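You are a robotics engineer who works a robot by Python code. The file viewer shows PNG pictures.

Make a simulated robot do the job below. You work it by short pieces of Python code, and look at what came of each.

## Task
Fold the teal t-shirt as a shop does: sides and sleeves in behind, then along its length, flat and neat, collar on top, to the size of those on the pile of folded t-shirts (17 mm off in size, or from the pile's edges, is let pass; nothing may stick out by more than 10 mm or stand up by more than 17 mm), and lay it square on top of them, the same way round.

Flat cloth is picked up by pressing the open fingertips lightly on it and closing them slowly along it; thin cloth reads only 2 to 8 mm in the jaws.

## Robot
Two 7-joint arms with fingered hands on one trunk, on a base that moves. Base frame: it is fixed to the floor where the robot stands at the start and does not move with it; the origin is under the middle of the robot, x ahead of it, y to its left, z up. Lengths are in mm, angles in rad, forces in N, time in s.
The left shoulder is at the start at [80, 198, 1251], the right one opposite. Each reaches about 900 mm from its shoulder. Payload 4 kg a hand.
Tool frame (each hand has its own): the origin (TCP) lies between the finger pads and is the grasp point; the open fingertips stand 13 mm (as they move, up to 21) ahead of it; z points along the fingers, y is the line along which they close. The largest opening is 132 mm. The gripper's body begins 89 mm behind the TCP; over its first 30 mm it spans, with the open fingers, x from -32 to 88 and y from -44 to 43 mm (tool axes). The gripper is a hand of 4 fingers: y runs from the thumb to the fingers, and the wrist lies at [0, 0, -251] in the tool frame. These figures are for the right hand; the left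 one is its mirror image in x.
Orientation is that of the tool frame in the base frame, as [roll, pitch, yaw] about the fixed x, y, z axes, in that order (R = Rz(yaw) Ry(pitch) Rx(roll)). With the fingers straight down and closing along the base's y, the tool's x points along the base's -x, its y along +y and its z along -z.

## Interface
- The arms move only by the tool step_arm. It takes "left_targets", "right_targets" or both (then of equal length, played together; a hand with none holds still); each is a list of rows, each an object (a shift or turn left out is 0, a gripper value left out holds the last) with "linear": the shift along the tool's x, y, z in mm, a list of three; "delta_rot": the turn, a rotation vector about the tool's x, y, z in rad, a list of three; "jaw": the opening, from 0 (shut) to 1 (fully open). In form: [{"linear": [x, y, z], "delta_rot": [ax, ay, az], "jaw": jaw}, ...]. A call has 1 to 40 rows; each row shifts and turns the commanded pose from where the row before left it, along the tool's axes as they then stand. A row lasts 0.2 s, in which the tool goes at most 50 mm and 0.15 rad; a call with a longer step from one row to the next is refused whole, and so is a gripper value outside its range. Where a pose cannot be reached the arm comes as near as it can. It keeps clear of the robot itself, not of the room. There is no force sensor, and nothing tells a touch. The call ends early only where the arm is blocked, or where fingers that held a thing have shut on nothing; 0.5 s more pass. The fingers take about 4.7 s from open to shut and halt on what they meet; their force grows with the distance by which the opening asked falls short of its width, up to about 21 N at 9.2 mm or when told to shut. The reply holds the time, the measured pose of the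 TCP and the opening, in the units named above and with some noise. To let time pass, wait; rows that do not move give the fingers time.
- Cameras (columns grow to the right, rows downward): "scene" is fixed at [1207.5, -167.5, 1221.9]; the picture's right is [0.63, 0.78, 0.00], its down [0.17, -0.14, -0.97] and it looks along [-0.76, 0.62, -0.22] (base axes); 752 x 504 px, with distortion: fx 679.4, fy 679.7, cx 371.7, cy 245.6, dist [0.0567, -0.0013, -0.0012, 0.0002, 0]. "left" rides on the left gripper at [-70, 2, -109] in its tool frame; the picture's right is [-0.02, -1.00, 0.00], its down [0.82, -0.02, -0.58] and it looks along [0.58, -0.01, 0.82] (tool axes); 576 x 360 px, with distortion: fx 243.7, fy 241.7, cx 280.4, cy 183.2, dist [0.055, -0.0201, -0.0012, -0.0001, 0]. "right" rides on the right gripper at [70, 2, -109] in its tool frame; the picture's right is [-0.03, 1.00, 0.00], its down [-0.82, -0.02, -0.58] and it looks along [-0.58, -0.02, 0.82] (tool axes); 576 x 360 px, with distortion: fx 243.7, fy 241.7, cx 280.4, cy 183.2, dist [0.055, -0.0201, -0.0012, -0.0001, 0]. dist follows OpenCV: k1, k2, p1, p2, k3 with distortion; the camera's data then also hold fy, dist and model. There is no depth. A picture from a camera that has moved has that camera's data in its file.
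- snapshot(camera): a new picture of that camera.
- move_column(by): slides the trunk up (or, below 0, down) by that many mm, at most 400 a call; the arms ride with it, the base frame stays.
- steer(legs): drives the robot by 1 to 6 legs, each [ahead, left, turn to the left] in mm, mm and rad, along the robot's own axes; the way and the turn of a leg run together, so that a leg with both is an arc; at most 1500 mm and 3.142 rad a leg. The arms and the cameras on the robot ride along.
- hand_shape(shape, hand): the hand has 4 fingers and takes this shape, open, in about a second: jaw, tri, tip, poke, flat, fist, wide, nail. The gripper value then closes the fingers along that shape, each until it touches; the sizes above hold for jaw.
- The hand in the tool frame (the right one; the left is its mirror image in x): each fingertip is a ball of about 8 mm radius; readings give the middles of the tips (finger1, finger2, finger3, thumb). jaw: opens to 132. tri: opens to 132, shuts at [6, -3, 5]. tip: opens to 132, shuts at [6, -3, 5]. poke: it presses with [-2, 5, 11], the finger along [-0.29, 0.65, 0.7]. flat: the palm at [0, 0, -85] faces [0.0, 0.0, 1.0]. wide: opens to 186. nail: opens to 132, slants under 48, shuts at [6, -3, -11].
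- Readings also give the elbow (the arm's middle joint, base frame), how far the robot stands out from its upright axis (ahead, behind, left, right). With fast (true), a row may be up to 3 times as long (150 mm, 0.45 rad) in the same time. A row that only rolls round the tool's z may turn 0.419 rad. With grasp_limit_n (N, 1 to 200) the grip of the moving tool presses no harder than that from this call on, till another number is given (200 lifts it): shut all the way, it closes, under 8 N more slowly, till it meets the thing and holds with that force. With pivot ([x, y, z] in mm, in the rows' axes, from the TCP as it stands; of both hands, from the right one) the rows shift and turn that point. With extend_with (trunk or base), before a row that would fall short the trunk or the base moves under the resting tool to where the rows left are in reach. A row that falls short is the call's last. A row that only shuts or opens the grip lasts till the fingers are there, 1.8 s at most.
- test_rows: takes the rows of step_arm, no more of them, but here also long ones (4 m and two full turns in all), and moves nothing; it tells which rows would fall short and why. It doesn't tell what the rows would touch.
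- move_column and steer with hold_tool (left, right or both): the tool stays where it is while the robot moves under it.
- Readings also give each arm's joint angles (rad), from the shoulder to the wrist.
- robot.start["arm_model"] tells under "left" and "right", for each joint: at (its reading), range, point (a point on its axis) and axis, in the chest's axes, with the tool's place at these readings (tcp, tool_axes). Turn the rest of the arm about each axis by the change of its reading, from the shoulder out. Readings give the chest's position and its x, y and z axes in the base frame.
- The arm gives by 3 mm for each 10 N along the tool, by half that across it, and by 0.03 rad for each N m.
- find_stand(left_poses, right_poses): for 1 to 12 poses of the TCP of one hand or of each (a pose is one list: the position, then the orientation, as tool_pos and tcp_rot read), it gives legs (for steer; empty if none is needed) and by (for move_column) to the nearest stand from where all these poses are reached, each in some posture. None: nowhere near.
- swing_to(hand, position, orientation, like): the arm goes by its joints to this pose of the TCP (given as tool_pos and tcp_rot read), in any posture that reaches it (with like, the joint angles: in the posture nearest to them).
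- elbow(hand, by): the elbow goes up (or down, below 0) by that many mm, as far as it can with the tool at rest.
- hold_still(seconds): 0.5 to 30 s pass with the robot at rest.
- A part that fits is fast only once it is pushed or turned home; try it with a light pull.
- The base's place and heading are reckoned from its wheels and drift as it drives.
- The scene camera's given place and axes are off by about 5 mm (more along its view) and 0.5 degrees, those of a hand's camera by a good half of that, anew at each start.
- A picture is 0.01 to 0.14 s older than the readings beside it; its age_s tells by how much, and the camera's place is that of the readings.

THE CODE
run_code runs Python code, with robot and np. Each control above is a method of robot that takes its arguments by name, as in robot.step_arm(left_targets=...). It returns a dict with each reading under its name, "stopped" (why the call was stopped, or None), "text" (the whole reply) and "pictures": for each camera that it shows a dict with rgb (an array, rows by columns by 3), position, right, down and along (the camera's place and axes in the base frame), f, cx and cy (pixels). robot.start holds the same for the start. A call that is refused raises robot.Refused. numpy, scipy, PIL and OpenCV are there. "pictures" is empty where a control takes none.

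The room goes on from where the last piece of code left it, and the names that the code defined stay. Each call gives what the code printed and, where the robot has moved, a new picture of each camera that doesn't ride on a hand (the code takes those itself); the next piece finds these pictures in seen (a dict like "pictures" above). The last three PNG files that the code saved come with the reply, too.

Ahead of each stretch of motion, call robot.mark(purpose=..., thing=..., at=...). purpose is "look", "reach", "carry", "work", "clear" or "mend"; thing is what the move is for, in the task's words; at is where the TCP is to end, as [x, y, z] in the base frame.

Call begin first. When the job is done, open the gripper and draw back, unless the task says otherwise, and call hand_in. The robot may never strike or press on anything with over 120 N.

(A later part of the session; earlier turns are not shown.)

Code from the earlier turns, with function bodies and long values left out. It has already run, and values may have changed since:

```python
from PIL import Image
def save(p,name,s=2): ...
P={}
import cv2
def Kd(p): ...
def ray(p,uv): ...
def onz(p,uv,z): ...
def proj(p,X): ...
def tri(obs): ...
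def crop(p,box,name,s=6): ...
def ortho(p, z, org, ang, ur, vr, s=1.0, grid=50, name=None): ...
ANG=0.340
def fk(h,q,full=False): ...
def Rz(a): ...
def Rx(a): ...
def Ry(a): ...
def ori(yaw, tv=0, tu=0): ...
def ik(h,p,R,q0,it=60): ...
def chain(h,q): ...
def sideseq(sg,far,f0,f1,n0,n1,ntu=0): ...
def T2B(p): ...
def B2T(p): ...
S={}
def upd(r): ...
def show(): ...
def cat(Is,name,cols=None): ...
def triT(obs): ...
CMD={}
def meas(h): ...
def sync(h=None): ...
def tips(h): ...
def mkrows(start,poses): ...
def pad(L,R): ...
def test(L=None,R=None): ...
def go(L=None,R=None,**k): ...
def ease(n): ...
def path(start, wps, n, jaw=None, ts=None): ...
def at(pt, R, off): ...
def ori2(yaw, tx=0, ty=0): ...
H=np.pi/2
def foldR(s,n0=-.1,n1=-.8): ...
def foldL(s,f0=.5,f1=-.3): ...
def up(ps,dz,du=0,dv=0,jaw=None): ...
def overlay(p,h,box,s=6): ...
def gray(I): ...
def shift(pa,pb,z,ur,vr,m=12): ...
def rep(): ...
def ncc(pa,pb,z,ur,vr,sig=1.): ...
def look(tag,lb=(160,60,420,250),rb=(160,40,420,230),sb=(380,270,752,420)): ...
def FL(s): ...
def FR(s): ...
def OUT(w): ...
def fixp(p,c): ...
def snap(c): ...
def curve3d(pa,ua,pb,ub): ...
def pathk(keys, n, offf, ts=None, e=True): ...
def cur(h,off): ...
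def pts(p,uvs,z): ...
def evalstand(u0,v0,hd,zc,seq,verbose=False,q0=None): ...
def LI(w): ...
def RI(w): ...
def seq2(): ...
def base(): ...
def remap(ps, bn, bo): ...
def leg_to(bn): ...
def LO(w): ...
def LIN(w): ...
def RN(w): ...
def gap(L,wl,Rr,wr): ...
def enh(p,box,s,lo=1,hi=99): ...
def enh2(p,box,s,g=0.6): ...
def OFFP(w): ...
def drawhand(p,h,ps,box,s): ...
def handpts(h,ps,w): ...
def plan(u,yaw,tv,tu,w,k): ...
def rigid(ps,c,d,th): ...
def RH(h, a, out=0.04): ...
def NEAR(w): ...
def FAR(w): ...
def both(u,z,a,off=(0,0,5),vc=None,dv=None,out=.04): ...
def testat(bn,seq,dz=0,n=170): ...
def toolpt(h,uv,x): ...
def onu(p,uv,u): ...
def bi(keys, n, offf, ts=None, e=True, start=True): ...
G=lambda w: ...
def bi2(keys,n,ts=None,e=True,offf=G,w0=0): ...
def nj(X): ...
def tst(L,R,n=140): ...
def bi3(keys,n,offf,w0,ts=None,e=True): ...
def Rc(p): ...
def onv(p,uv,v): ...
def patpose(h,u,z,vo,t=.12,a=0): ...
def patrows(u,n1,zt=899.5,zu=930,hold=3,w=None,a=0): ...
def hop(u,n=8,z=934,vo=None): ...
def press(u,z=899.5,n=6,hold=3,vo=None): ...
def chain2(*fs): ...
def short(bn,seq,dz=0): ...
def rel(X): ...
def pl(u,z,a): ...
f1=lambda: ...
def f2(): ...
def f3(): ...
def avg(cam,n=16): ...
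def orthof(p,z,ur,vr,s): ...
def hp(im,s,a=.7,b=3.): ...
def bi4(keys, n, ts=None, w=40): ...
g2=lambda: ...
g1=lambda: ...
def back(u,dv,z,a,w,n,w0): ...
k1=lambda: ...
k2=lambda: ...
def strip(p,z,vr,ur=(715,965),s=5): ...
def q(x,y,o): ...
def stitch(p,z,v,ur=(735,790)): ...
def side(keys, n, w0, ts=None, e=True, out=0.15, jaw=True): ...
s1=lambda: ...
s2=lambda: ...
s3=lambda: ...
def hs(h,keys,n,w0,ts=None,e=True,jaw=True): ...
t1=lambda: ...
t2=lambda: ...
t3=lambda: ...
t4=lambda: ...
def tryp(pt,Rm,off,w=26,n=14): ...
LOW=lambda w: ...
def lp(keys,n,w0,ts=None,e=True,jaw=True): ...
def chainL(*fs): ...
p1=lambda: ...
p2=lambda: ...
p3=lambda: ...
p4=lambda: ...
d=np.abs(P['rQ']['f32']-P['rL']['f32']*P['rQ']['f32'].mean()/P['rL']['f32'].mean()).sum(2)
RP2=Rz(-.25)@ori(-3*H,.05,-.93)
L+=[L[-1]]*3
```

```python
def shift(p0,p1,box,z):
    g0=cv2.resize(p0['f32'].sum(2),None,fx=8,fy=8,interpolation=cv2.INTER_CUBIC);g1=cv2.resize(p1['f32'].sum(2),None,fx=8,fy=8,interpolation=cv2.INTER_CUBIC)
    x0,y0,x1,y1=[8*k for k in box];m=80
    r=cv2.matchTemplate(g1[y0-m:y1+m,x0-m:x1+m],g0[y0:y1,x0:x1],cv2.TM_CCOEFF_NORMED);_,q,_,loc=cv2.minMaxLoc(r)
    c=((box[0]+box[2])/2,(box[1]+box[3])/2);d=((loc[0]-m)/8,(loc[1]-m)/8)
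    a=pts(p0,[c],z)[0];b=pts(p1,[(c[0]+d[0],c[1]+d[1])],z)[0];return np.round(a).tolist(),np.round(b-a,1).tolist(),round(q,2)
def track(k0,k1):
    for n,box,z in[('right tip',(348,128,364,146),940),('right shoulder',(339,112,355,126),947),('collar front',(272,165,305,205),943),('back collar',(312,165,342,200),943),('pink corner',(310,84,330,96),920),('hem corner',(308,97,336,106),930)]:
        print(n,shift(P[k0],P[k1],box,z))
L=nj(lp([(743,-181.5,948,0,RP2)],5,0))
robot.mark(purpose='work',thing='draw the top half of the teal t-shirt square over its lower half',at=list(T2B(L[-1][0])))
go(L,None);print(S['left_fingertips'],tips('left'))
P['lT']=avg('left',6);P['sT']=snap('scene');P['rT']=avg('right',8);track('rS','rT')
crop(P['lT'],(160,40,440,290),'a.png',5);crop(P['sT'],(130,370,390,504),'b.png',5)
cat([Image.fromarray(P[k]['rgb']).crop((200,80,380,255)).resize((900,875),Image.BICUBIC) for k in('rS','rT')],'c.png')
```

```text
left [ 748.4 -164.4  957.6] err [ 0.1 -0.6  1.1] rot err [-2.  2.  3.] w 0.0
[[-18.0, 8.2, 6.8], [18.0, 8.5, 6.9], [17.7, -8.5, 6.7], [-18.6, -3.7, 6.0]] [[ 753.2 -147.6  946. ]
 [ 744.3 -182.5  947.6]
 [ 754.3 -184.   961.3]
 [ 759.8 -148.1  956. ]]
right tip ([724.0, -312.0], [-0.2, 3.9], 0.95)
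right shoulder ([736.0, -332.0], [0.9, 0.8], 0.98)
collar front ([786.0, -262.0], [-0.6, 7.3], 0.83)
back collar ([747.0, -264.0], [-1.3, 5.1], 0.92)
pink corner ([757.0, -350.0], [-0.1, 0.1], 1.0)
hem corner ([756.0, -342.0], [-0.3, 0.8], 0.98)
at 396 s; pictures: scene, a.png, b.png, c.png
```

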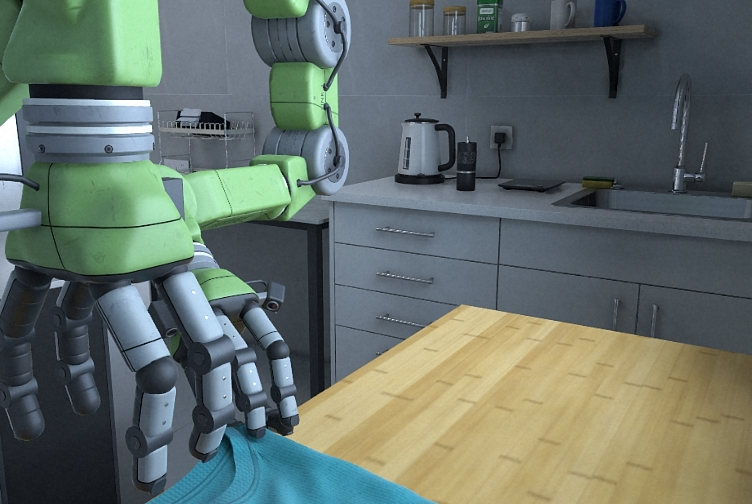

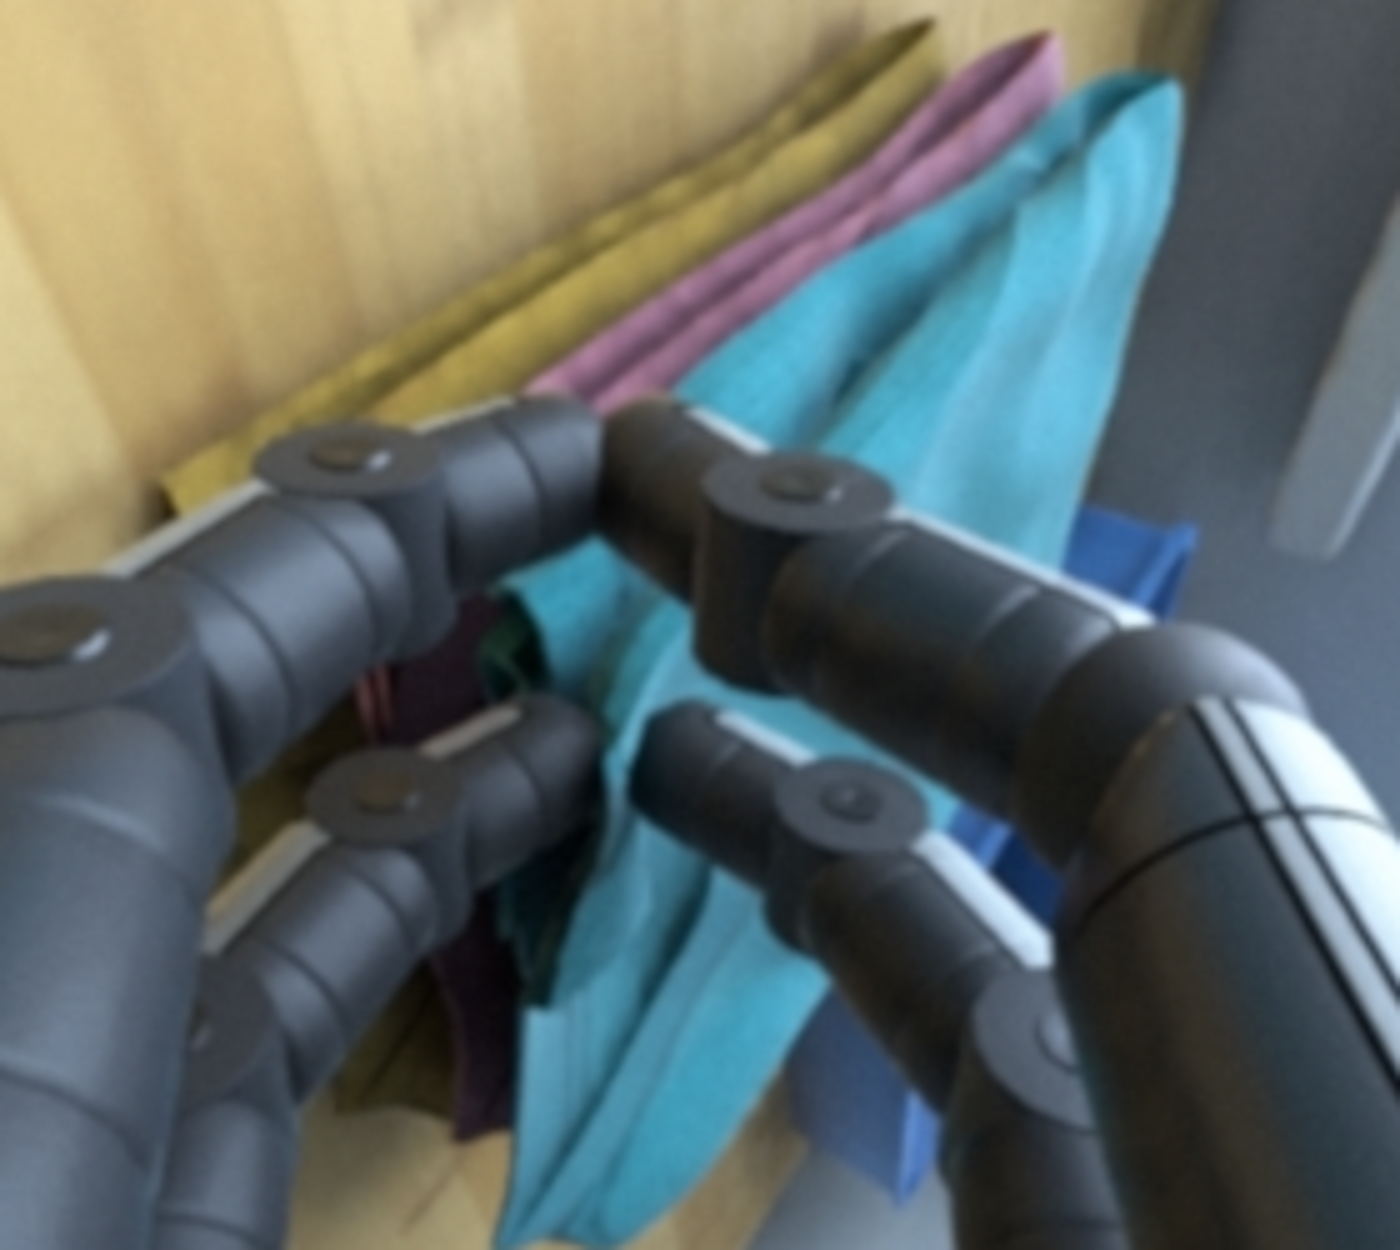

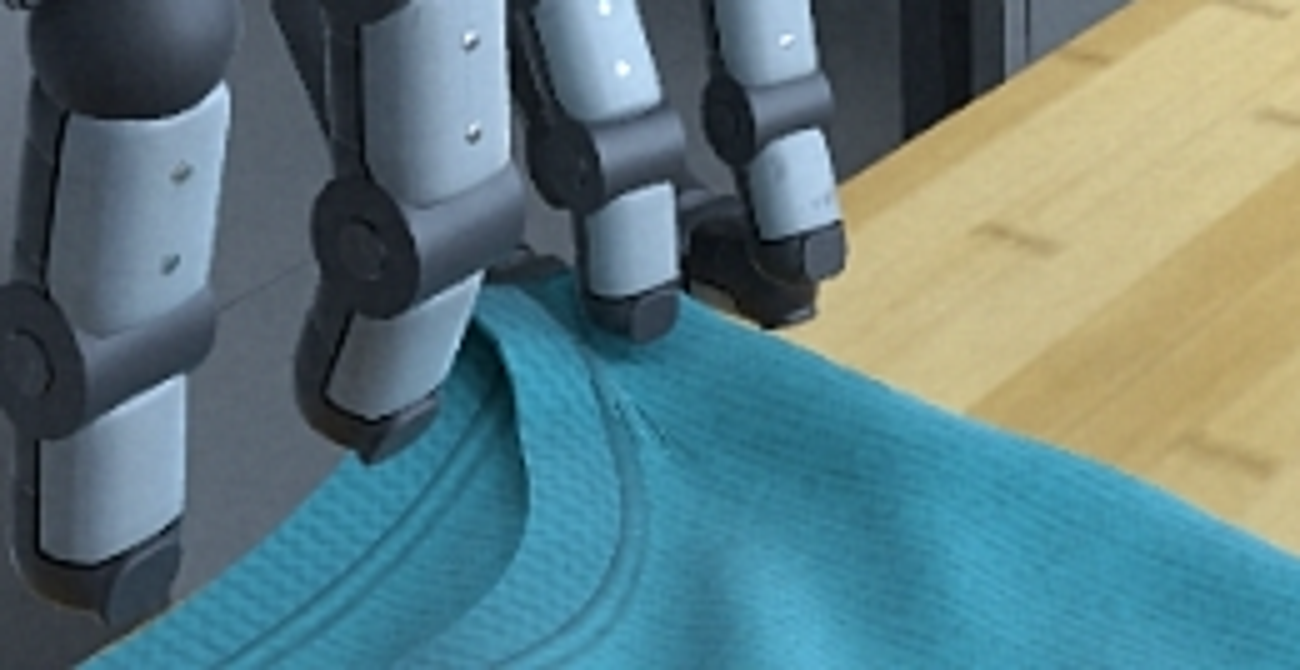

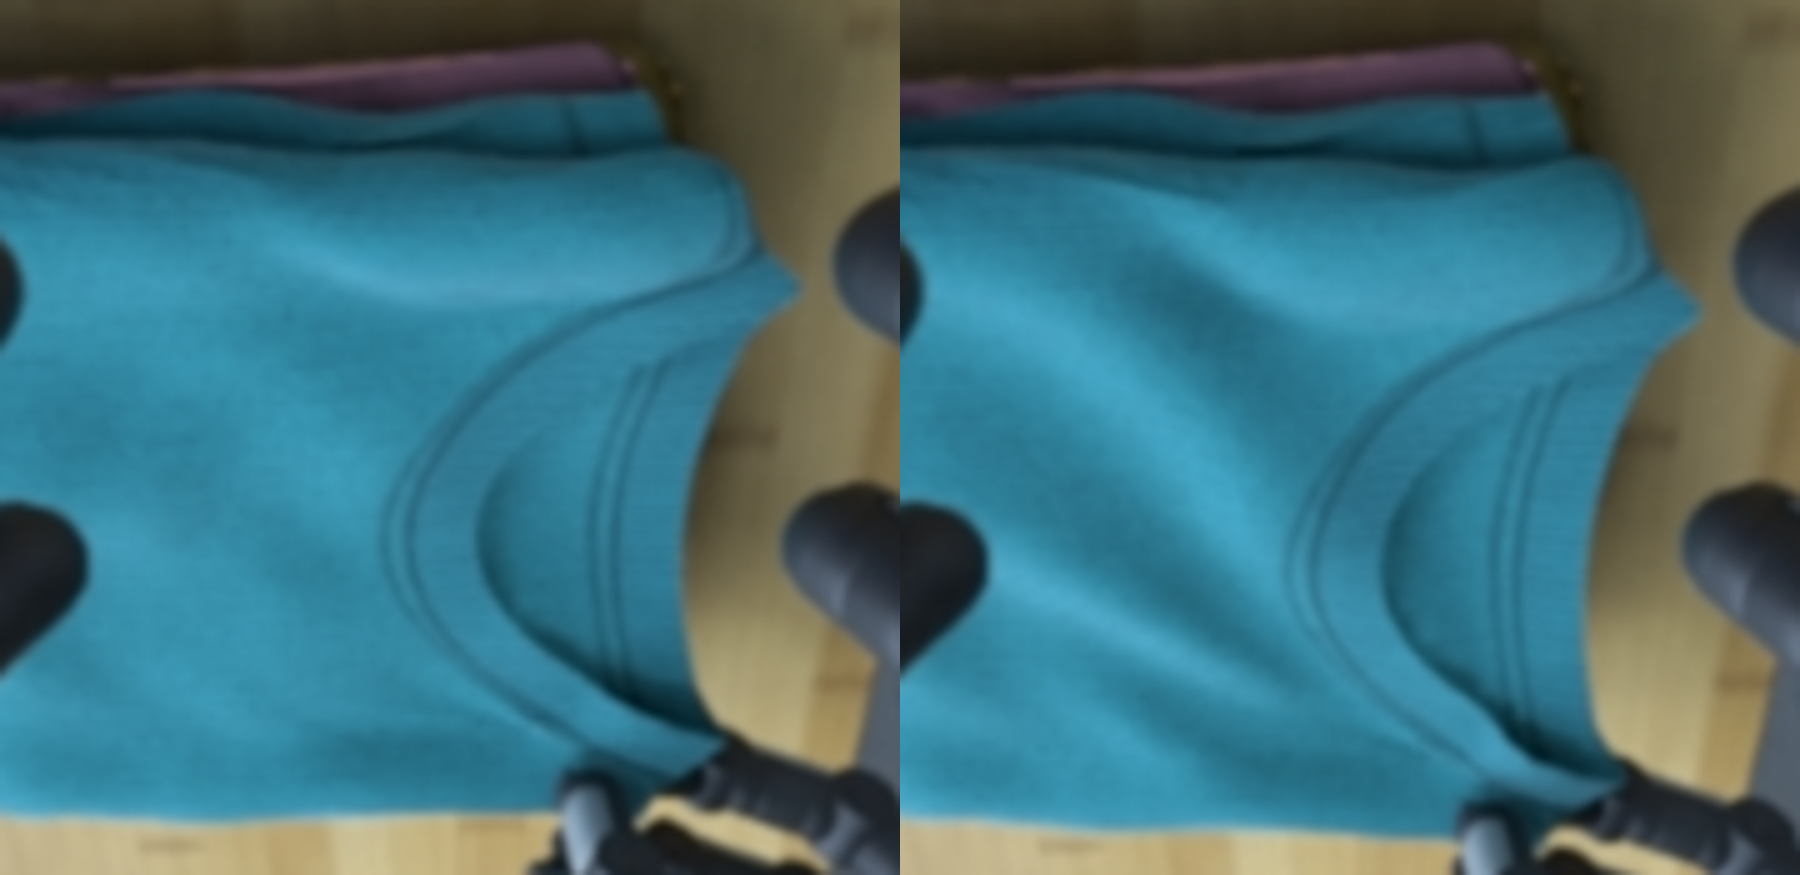

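```python
L=nj(lp([(745,-178.3,947.5,0,RP2),(745,-178.3,941.5,0,RP2)],6,0))
go(L,None)
P['sU']=snap('scene');P['rU']=avg('right',4);track('rS','rU')
q1=lambda:lp([(745,-178.3,941,26,RP2)],6,0,e=False)
q2=lambda:lp([(742,-176.5,937.5,32,RP2),(724,-169,937.5,40,RP2)],7,26,[0,.35,1])
L=chainL(q1,q2)
if tst(L,None):
    robot.mark(purpose='clear',thing='folded teal t-shirt',at=list(T2B(L[-1][0])))
    go(L,None,grasp_limit_n=200)
    P['lV']=avg('left',6);P['sV']=snap('scene');P['rV']=avg('right',8);track('rS','rV')
    crop(P['lV'],(160,40,440,290),'a.png',5);crop(P['sV'],(130,370,390,504),'b.png',5)
    cat([Image.fromarray(P[k]['rgb']).crop((200,80,380,255)).resize((900,875),Image.BICUBIC) for k in('rP','rV')],'c.png')
```

```text
left [ 750.6 -161.7  950.9] err [ 0.2 -1.   0.9] rot err [-2.  2.  3.] w 0.0
right tip ([724.0, -312.0], [0.5, 6.6], 0.99)
right shoulder ([736.0, -332.0], [1.2, 3.0], 0.97)
collar front ([786.0, -262.0], [-0.4, 9.3], 0.73)
back collar ([747.0, -264.0], [0.2, 7.7], 0.92)
pink corner ([757.0, -350.0], [-0.2, 0.1], 0.99)
hem corner ([756.0, -342.0], [-0.6, 1.1], 0.94)
every row is in reach
left [ 740.9 -154.3  962.6] err [-0.2 -0.8  0.6] rot err [-2.  2.  3.] w 39.2
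right tip ([724.0, -312.0], [1.3, 5.0], 0.95)
right shoulder ([736.0, -332.0], [1.4, 1.6], 0.97)
collar front ([786.0, -262.0], [0.4, 6.2], 0.86)
back collar ([747.0, -264.0], [0.8, 2.5], 0.93)
pink corner ([757.0, -350.0], [-0.2, 0.1], 0.99)
hem corner ([756.0, -342.0], [-0.7, 1.1], 0.96)
at 406 s; pictures: scene, a.png, b.png, c.png
```

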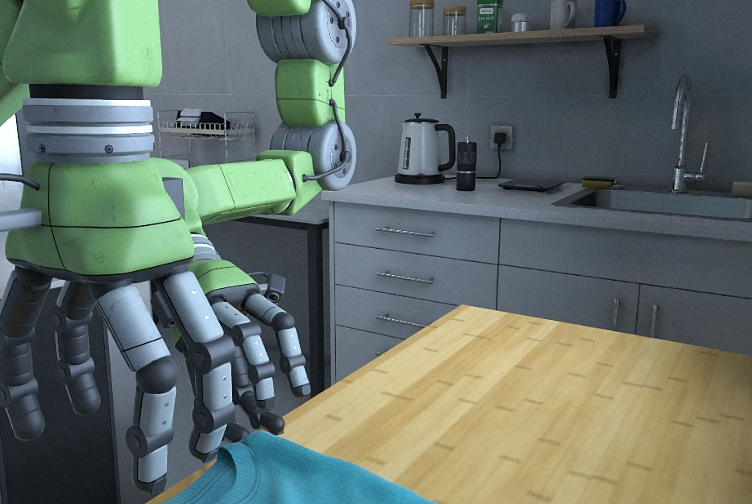

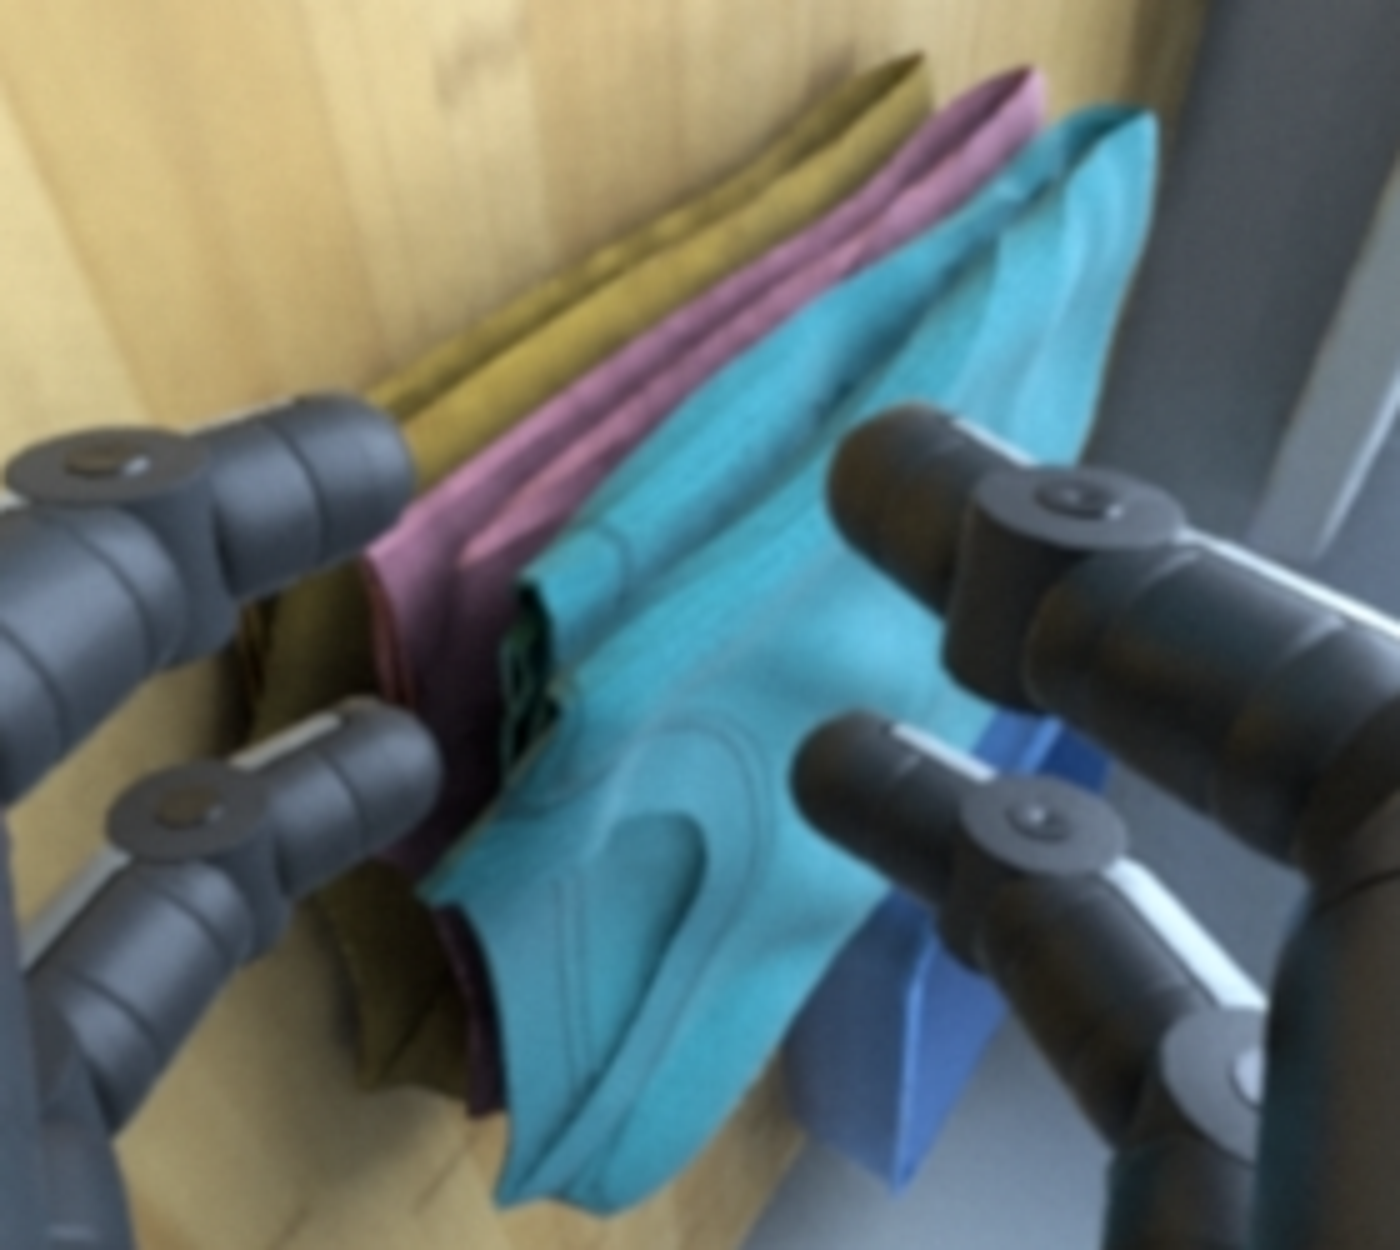

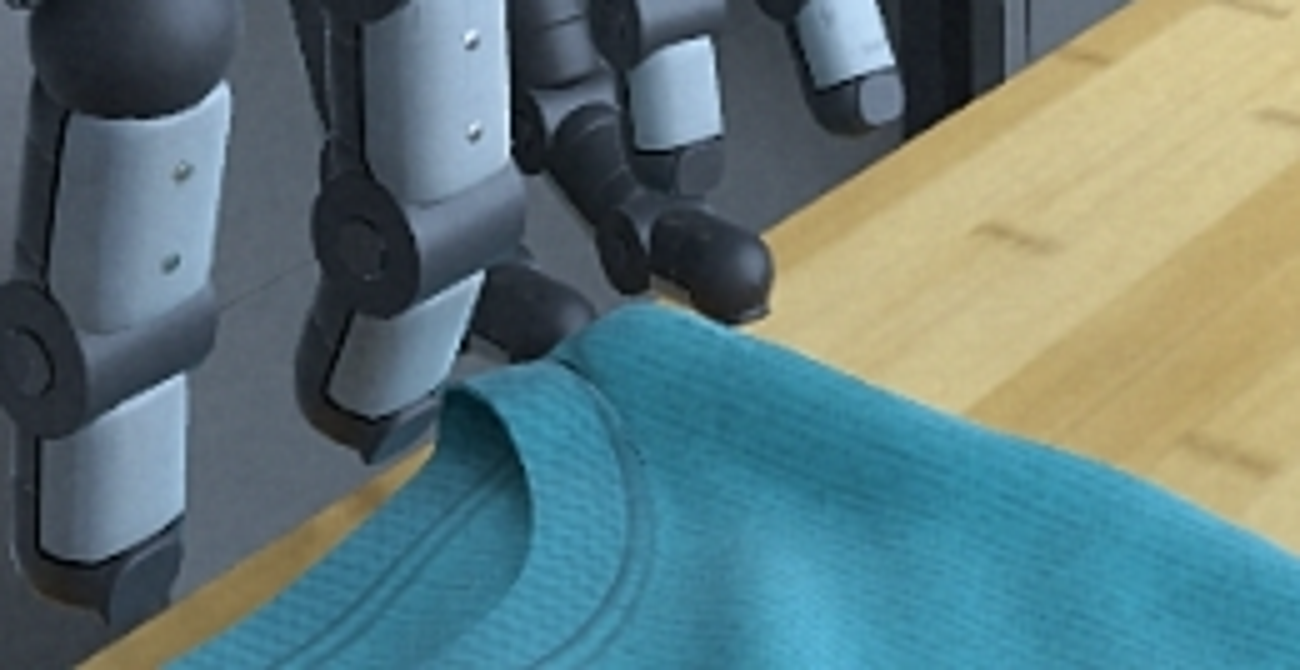

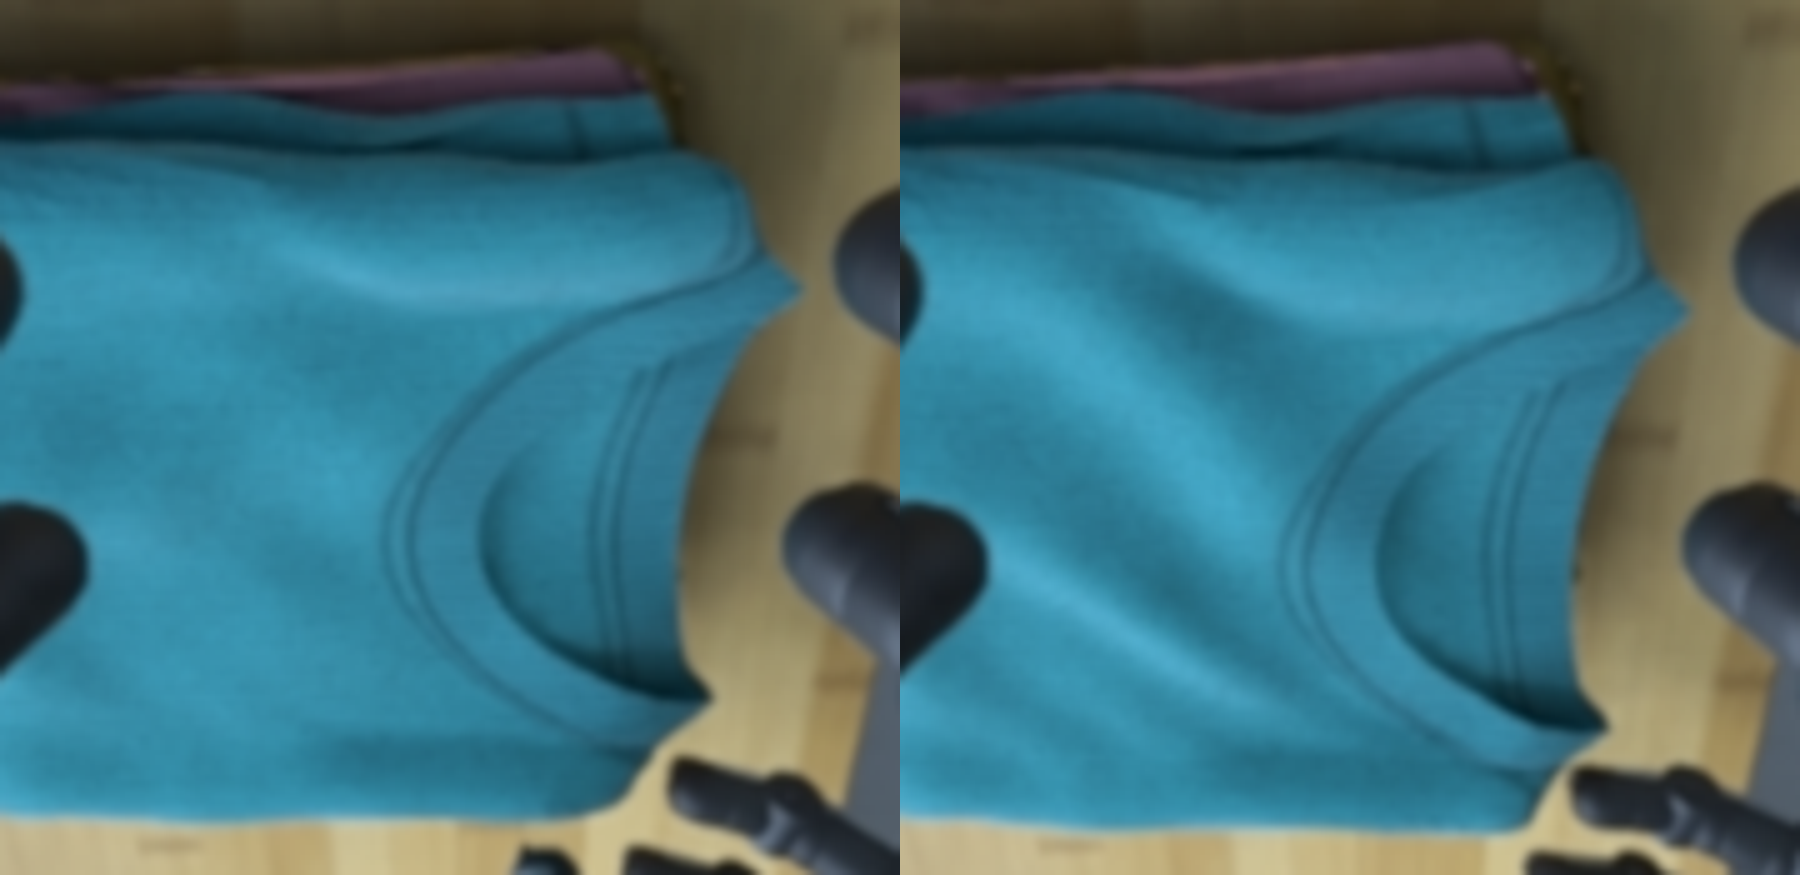

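```python
Rm1=Rz(-.2)@ori(-3*H,.04,-.7)
K=[(CMD['left'][0],CMD['left'][1],40),((742,-150,1000),Rm1,55),((790,-182,1041),RH('left',0,-.02),100)]
L=pathk(K,13,lambda w:(0,0,0),[0,.35,1])
print([round(float((lambda Q:(Q[0][:,2]-Q[1]).min())(handpts('left',x[:2],x[2])))) for x in L])
if tst(L,None):
    robot.mark(purpose='clear',thing='folded teal t-shirt',at=list(T2B(L[-1][0])))
    go(L,None)
    P['lW']=avg('left',12);P['rW']=avg('right',12);P['sW']=snap('scene')
    crop(P['lW'],(100,30,500,330),'b.png',3);crop(P['rW'],(60,30,460,330),'c.png',3)
    cat([strip(P['lL'],940,(-200,-150)),strip(P['lW'],940,(-200,-150)),strip(P['rL'],940,(-370,-320)),strip(P['rW'],940,(-370,-320)),strip(P['rW'],940,(-200,-150)),strip(P['lW'],940,(-380,-330))],'a.png');print(B2T(P['lW']['position']),B2T(P['rW']['position']))
```

```text
[930, 938, 946, 955, 963, 972, 981, 991, 1000, 1009, 1016, 1021, 1026]
every row is in reach
left [ 790.1 -182.5 1041.7] err [ 0.1 -0.5  0.7] rot err [ 1. -0.  2.] w 99.2
[ 786.9 -114.7 1152.6] [ 790.  -406.  1150.8]
at 409 s; pictures: scene, b.png, c.png, a.png
```

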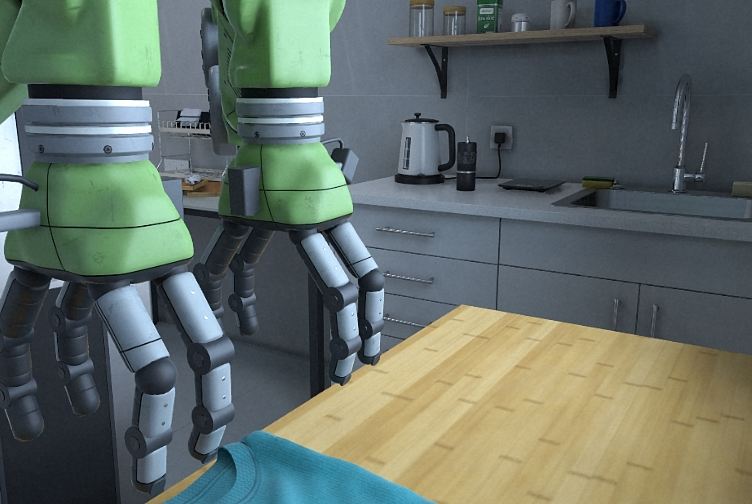

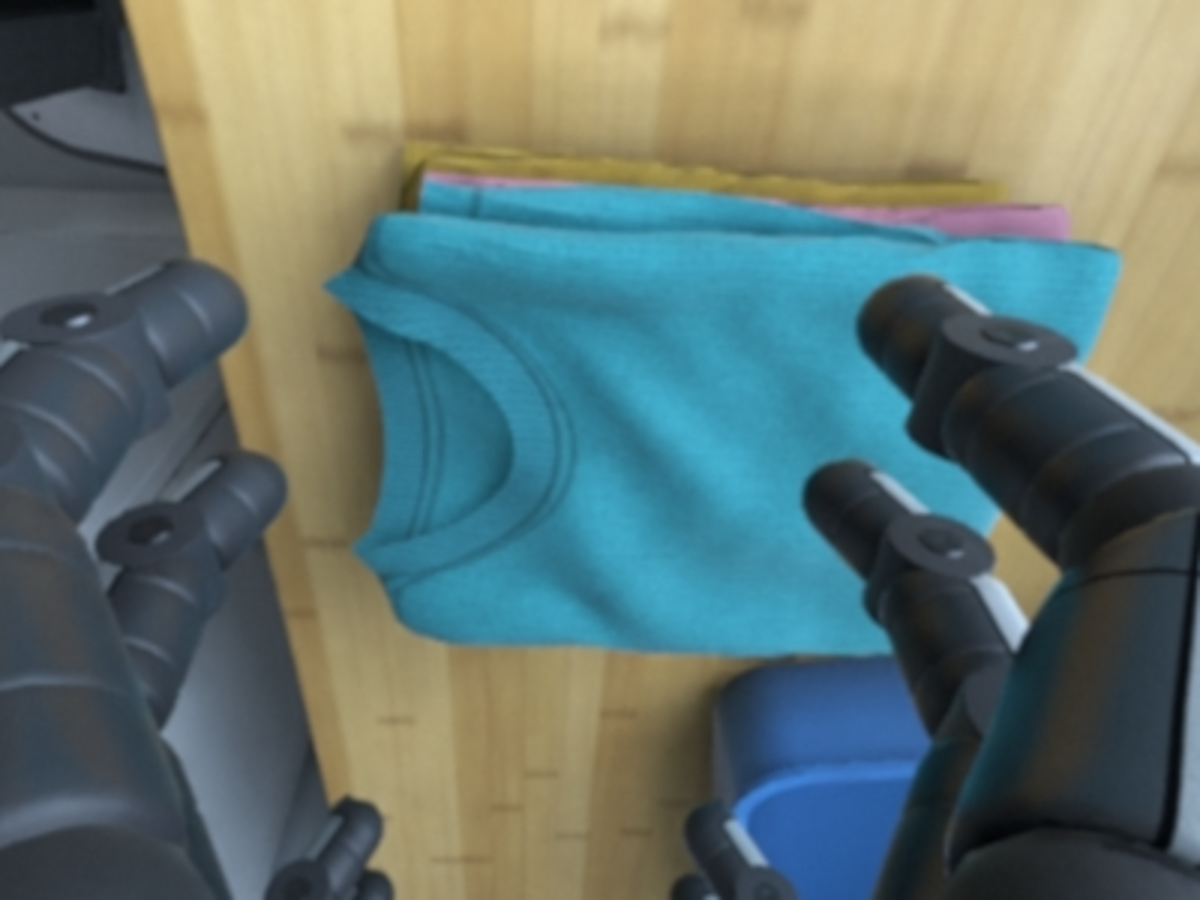

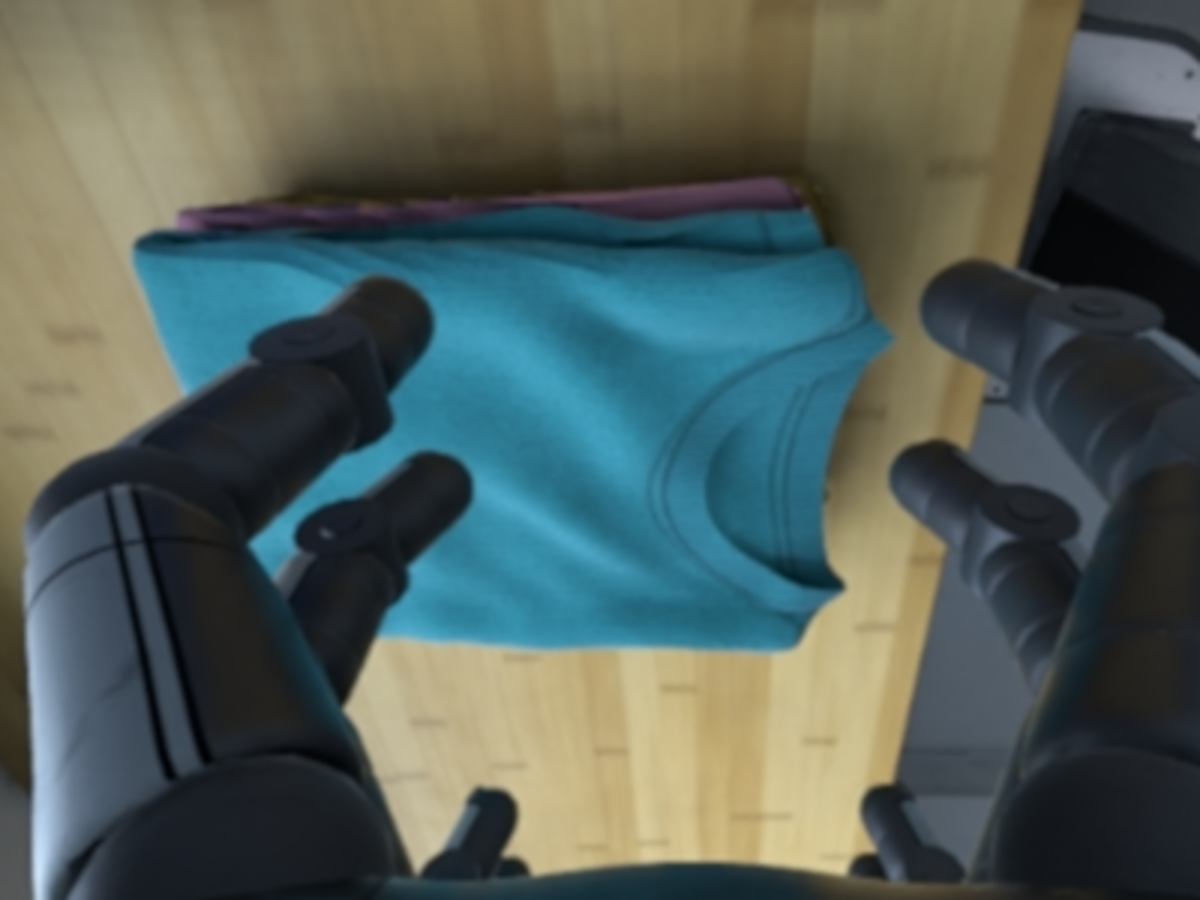

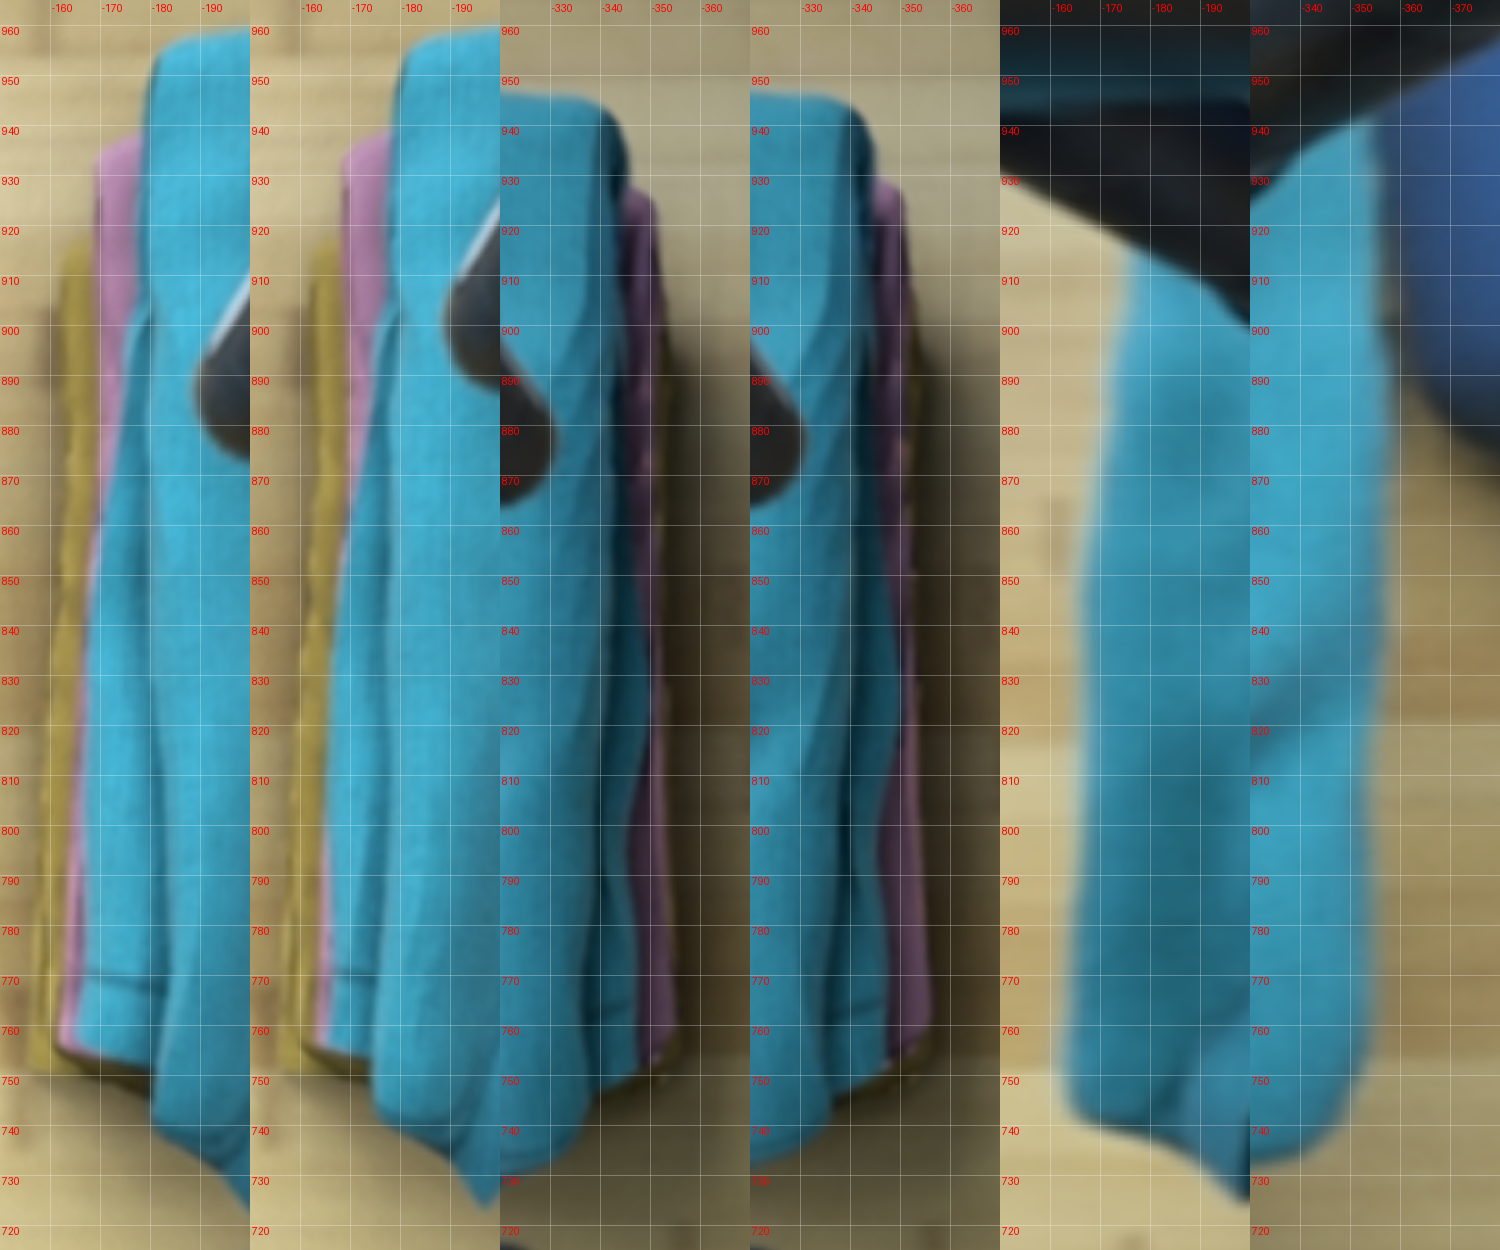

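```python
s=P['sW']['rgb'].astype(int);teal=(s[...,2]-s[...,0]>45)&(s[...,1]-s[...,0]>35)
for x in(255,270,300,330,360,400):
    y=415+np.argmax(teal[415:,x]);print(x,y,onv(P['sW'],(x,y),-180))
l,r=P['lW'],P['rW']
for n,a,b in[('left collar tip',(325,286),(846,589)),('right collar tip',(355,548),(893,338)),('collar front inner',(513,448),(705,490)),('back collar edge',(384,440),(823,510))]:
    print(n,triT([(l,(100+a[0]/3,30+a[1]/3)),(r,(60+b[0]/3,30+b[1]/3))]))
out={}
for h,tg,w0 in(('left',(765,-110,1100),100),('right',(785,-400,1100),85)):
    out[h]=pathk([(CMD[h][0],CMD[h][1],w0),(tg,RH(h,0,0),132)],10,lambda w:(0,0,0))
tst(out['left'],out['right'])
```

```text
255 431 [740.0, -180.0, 953.3]
270 434 [755.6, -180.0, 954.9]
300 446 [785.3, -180.0, 953.1]
330 457 [813.5, -180.0, 952.3]
360 467 [840.2, -180.0, 952.3]
400 486 [873.7, -180.0, 948.0]
left collar tip (array([ 723.7, -197.5,  939.2]), [0.5, 0.5])
right collar tip (array([ 720.2, -304.9,  936.4]), [0.0, 0.0])
collar front inner (array([ 780.4, -251.5,  943.9]), [0.9, 0.9])
back collar edge (array([ 738.9, -245.9,  949.5]), [0.2, 0.2])
left hand would fall short: row 7, 8, 9 (row 7: joint 3, 6 at its end (1 is at the shoulder); short by 11.0 mm and 0.0 rad; no clear posture | right hand would fall short: row 7, 8, 9 (row 7: joint 3, 6 at its end (1 is at the shoulder); short by 5.0 mm and 0.0 rad; no clear posture
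at 409 s; pictures: scene
```

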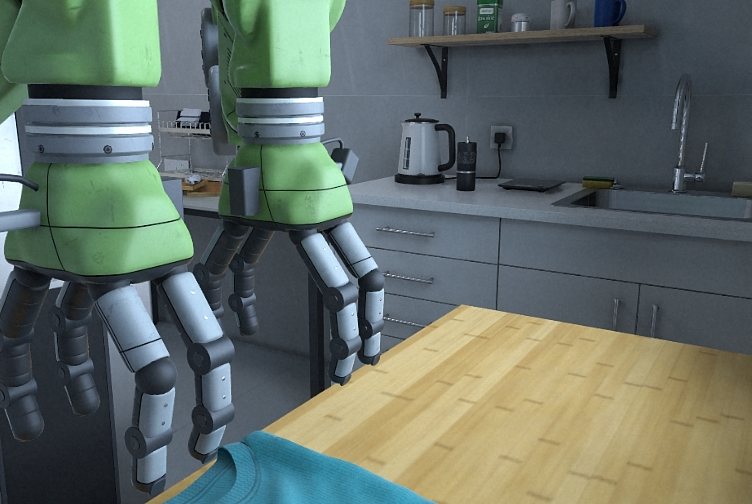

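```python
def ret(a,z,uL,uR):
    return[pathk([(CMD[h][0],CMD[h][1],w0),(tg,RH(h,a,.03),132)],10,lambda w:(0,0,0)) for h,tg,w0 in(('left',(uL,-120,z),100),('right',(uR,-395,z),85))]
for c in[(-.35,1105,800,810),(-.3,1090,800,810),(-.15,1075,800,800),(0,1065,800,800)]:
    L,R=ret(*c)
    if tst(L,R,60):
        print(c);robot.mark(purpose='clear',thing='folded teal t-shirt',at=list(T2B(L[-1][0])));go(L,R);break
P['lX']=avg('left',8);P['rX']=avg('right',8)
crop(P['lX'],(60,30,500,350),'b.png',3);crop(P['rX'],(60,30,500,350),'c.png',3)
I1=ortho(P['lX'],943,(0,0),ANG,(690,980),(-400,-120),2.5,20);I2=ortho(P['rX'],943,(0,0),ANG,(690,980),(-400,-120),2.5,20);cat([I1,I2],'a.png')
```

```text
every row is in reach
(-0.35, 1105, 800, 810)
left [ 800.  -120.4 1106.2] err [ 0.  -0.4  1.2] rot err [ 4.  1. -3.] w 131.0
right [ 809.9 -394.1 1105.7] err [-0.1  0.9  0.7] rot err [-0.  2.  1.] w 131.0
at 412 s; pictures: scene, b.png, c.png, a.png
```

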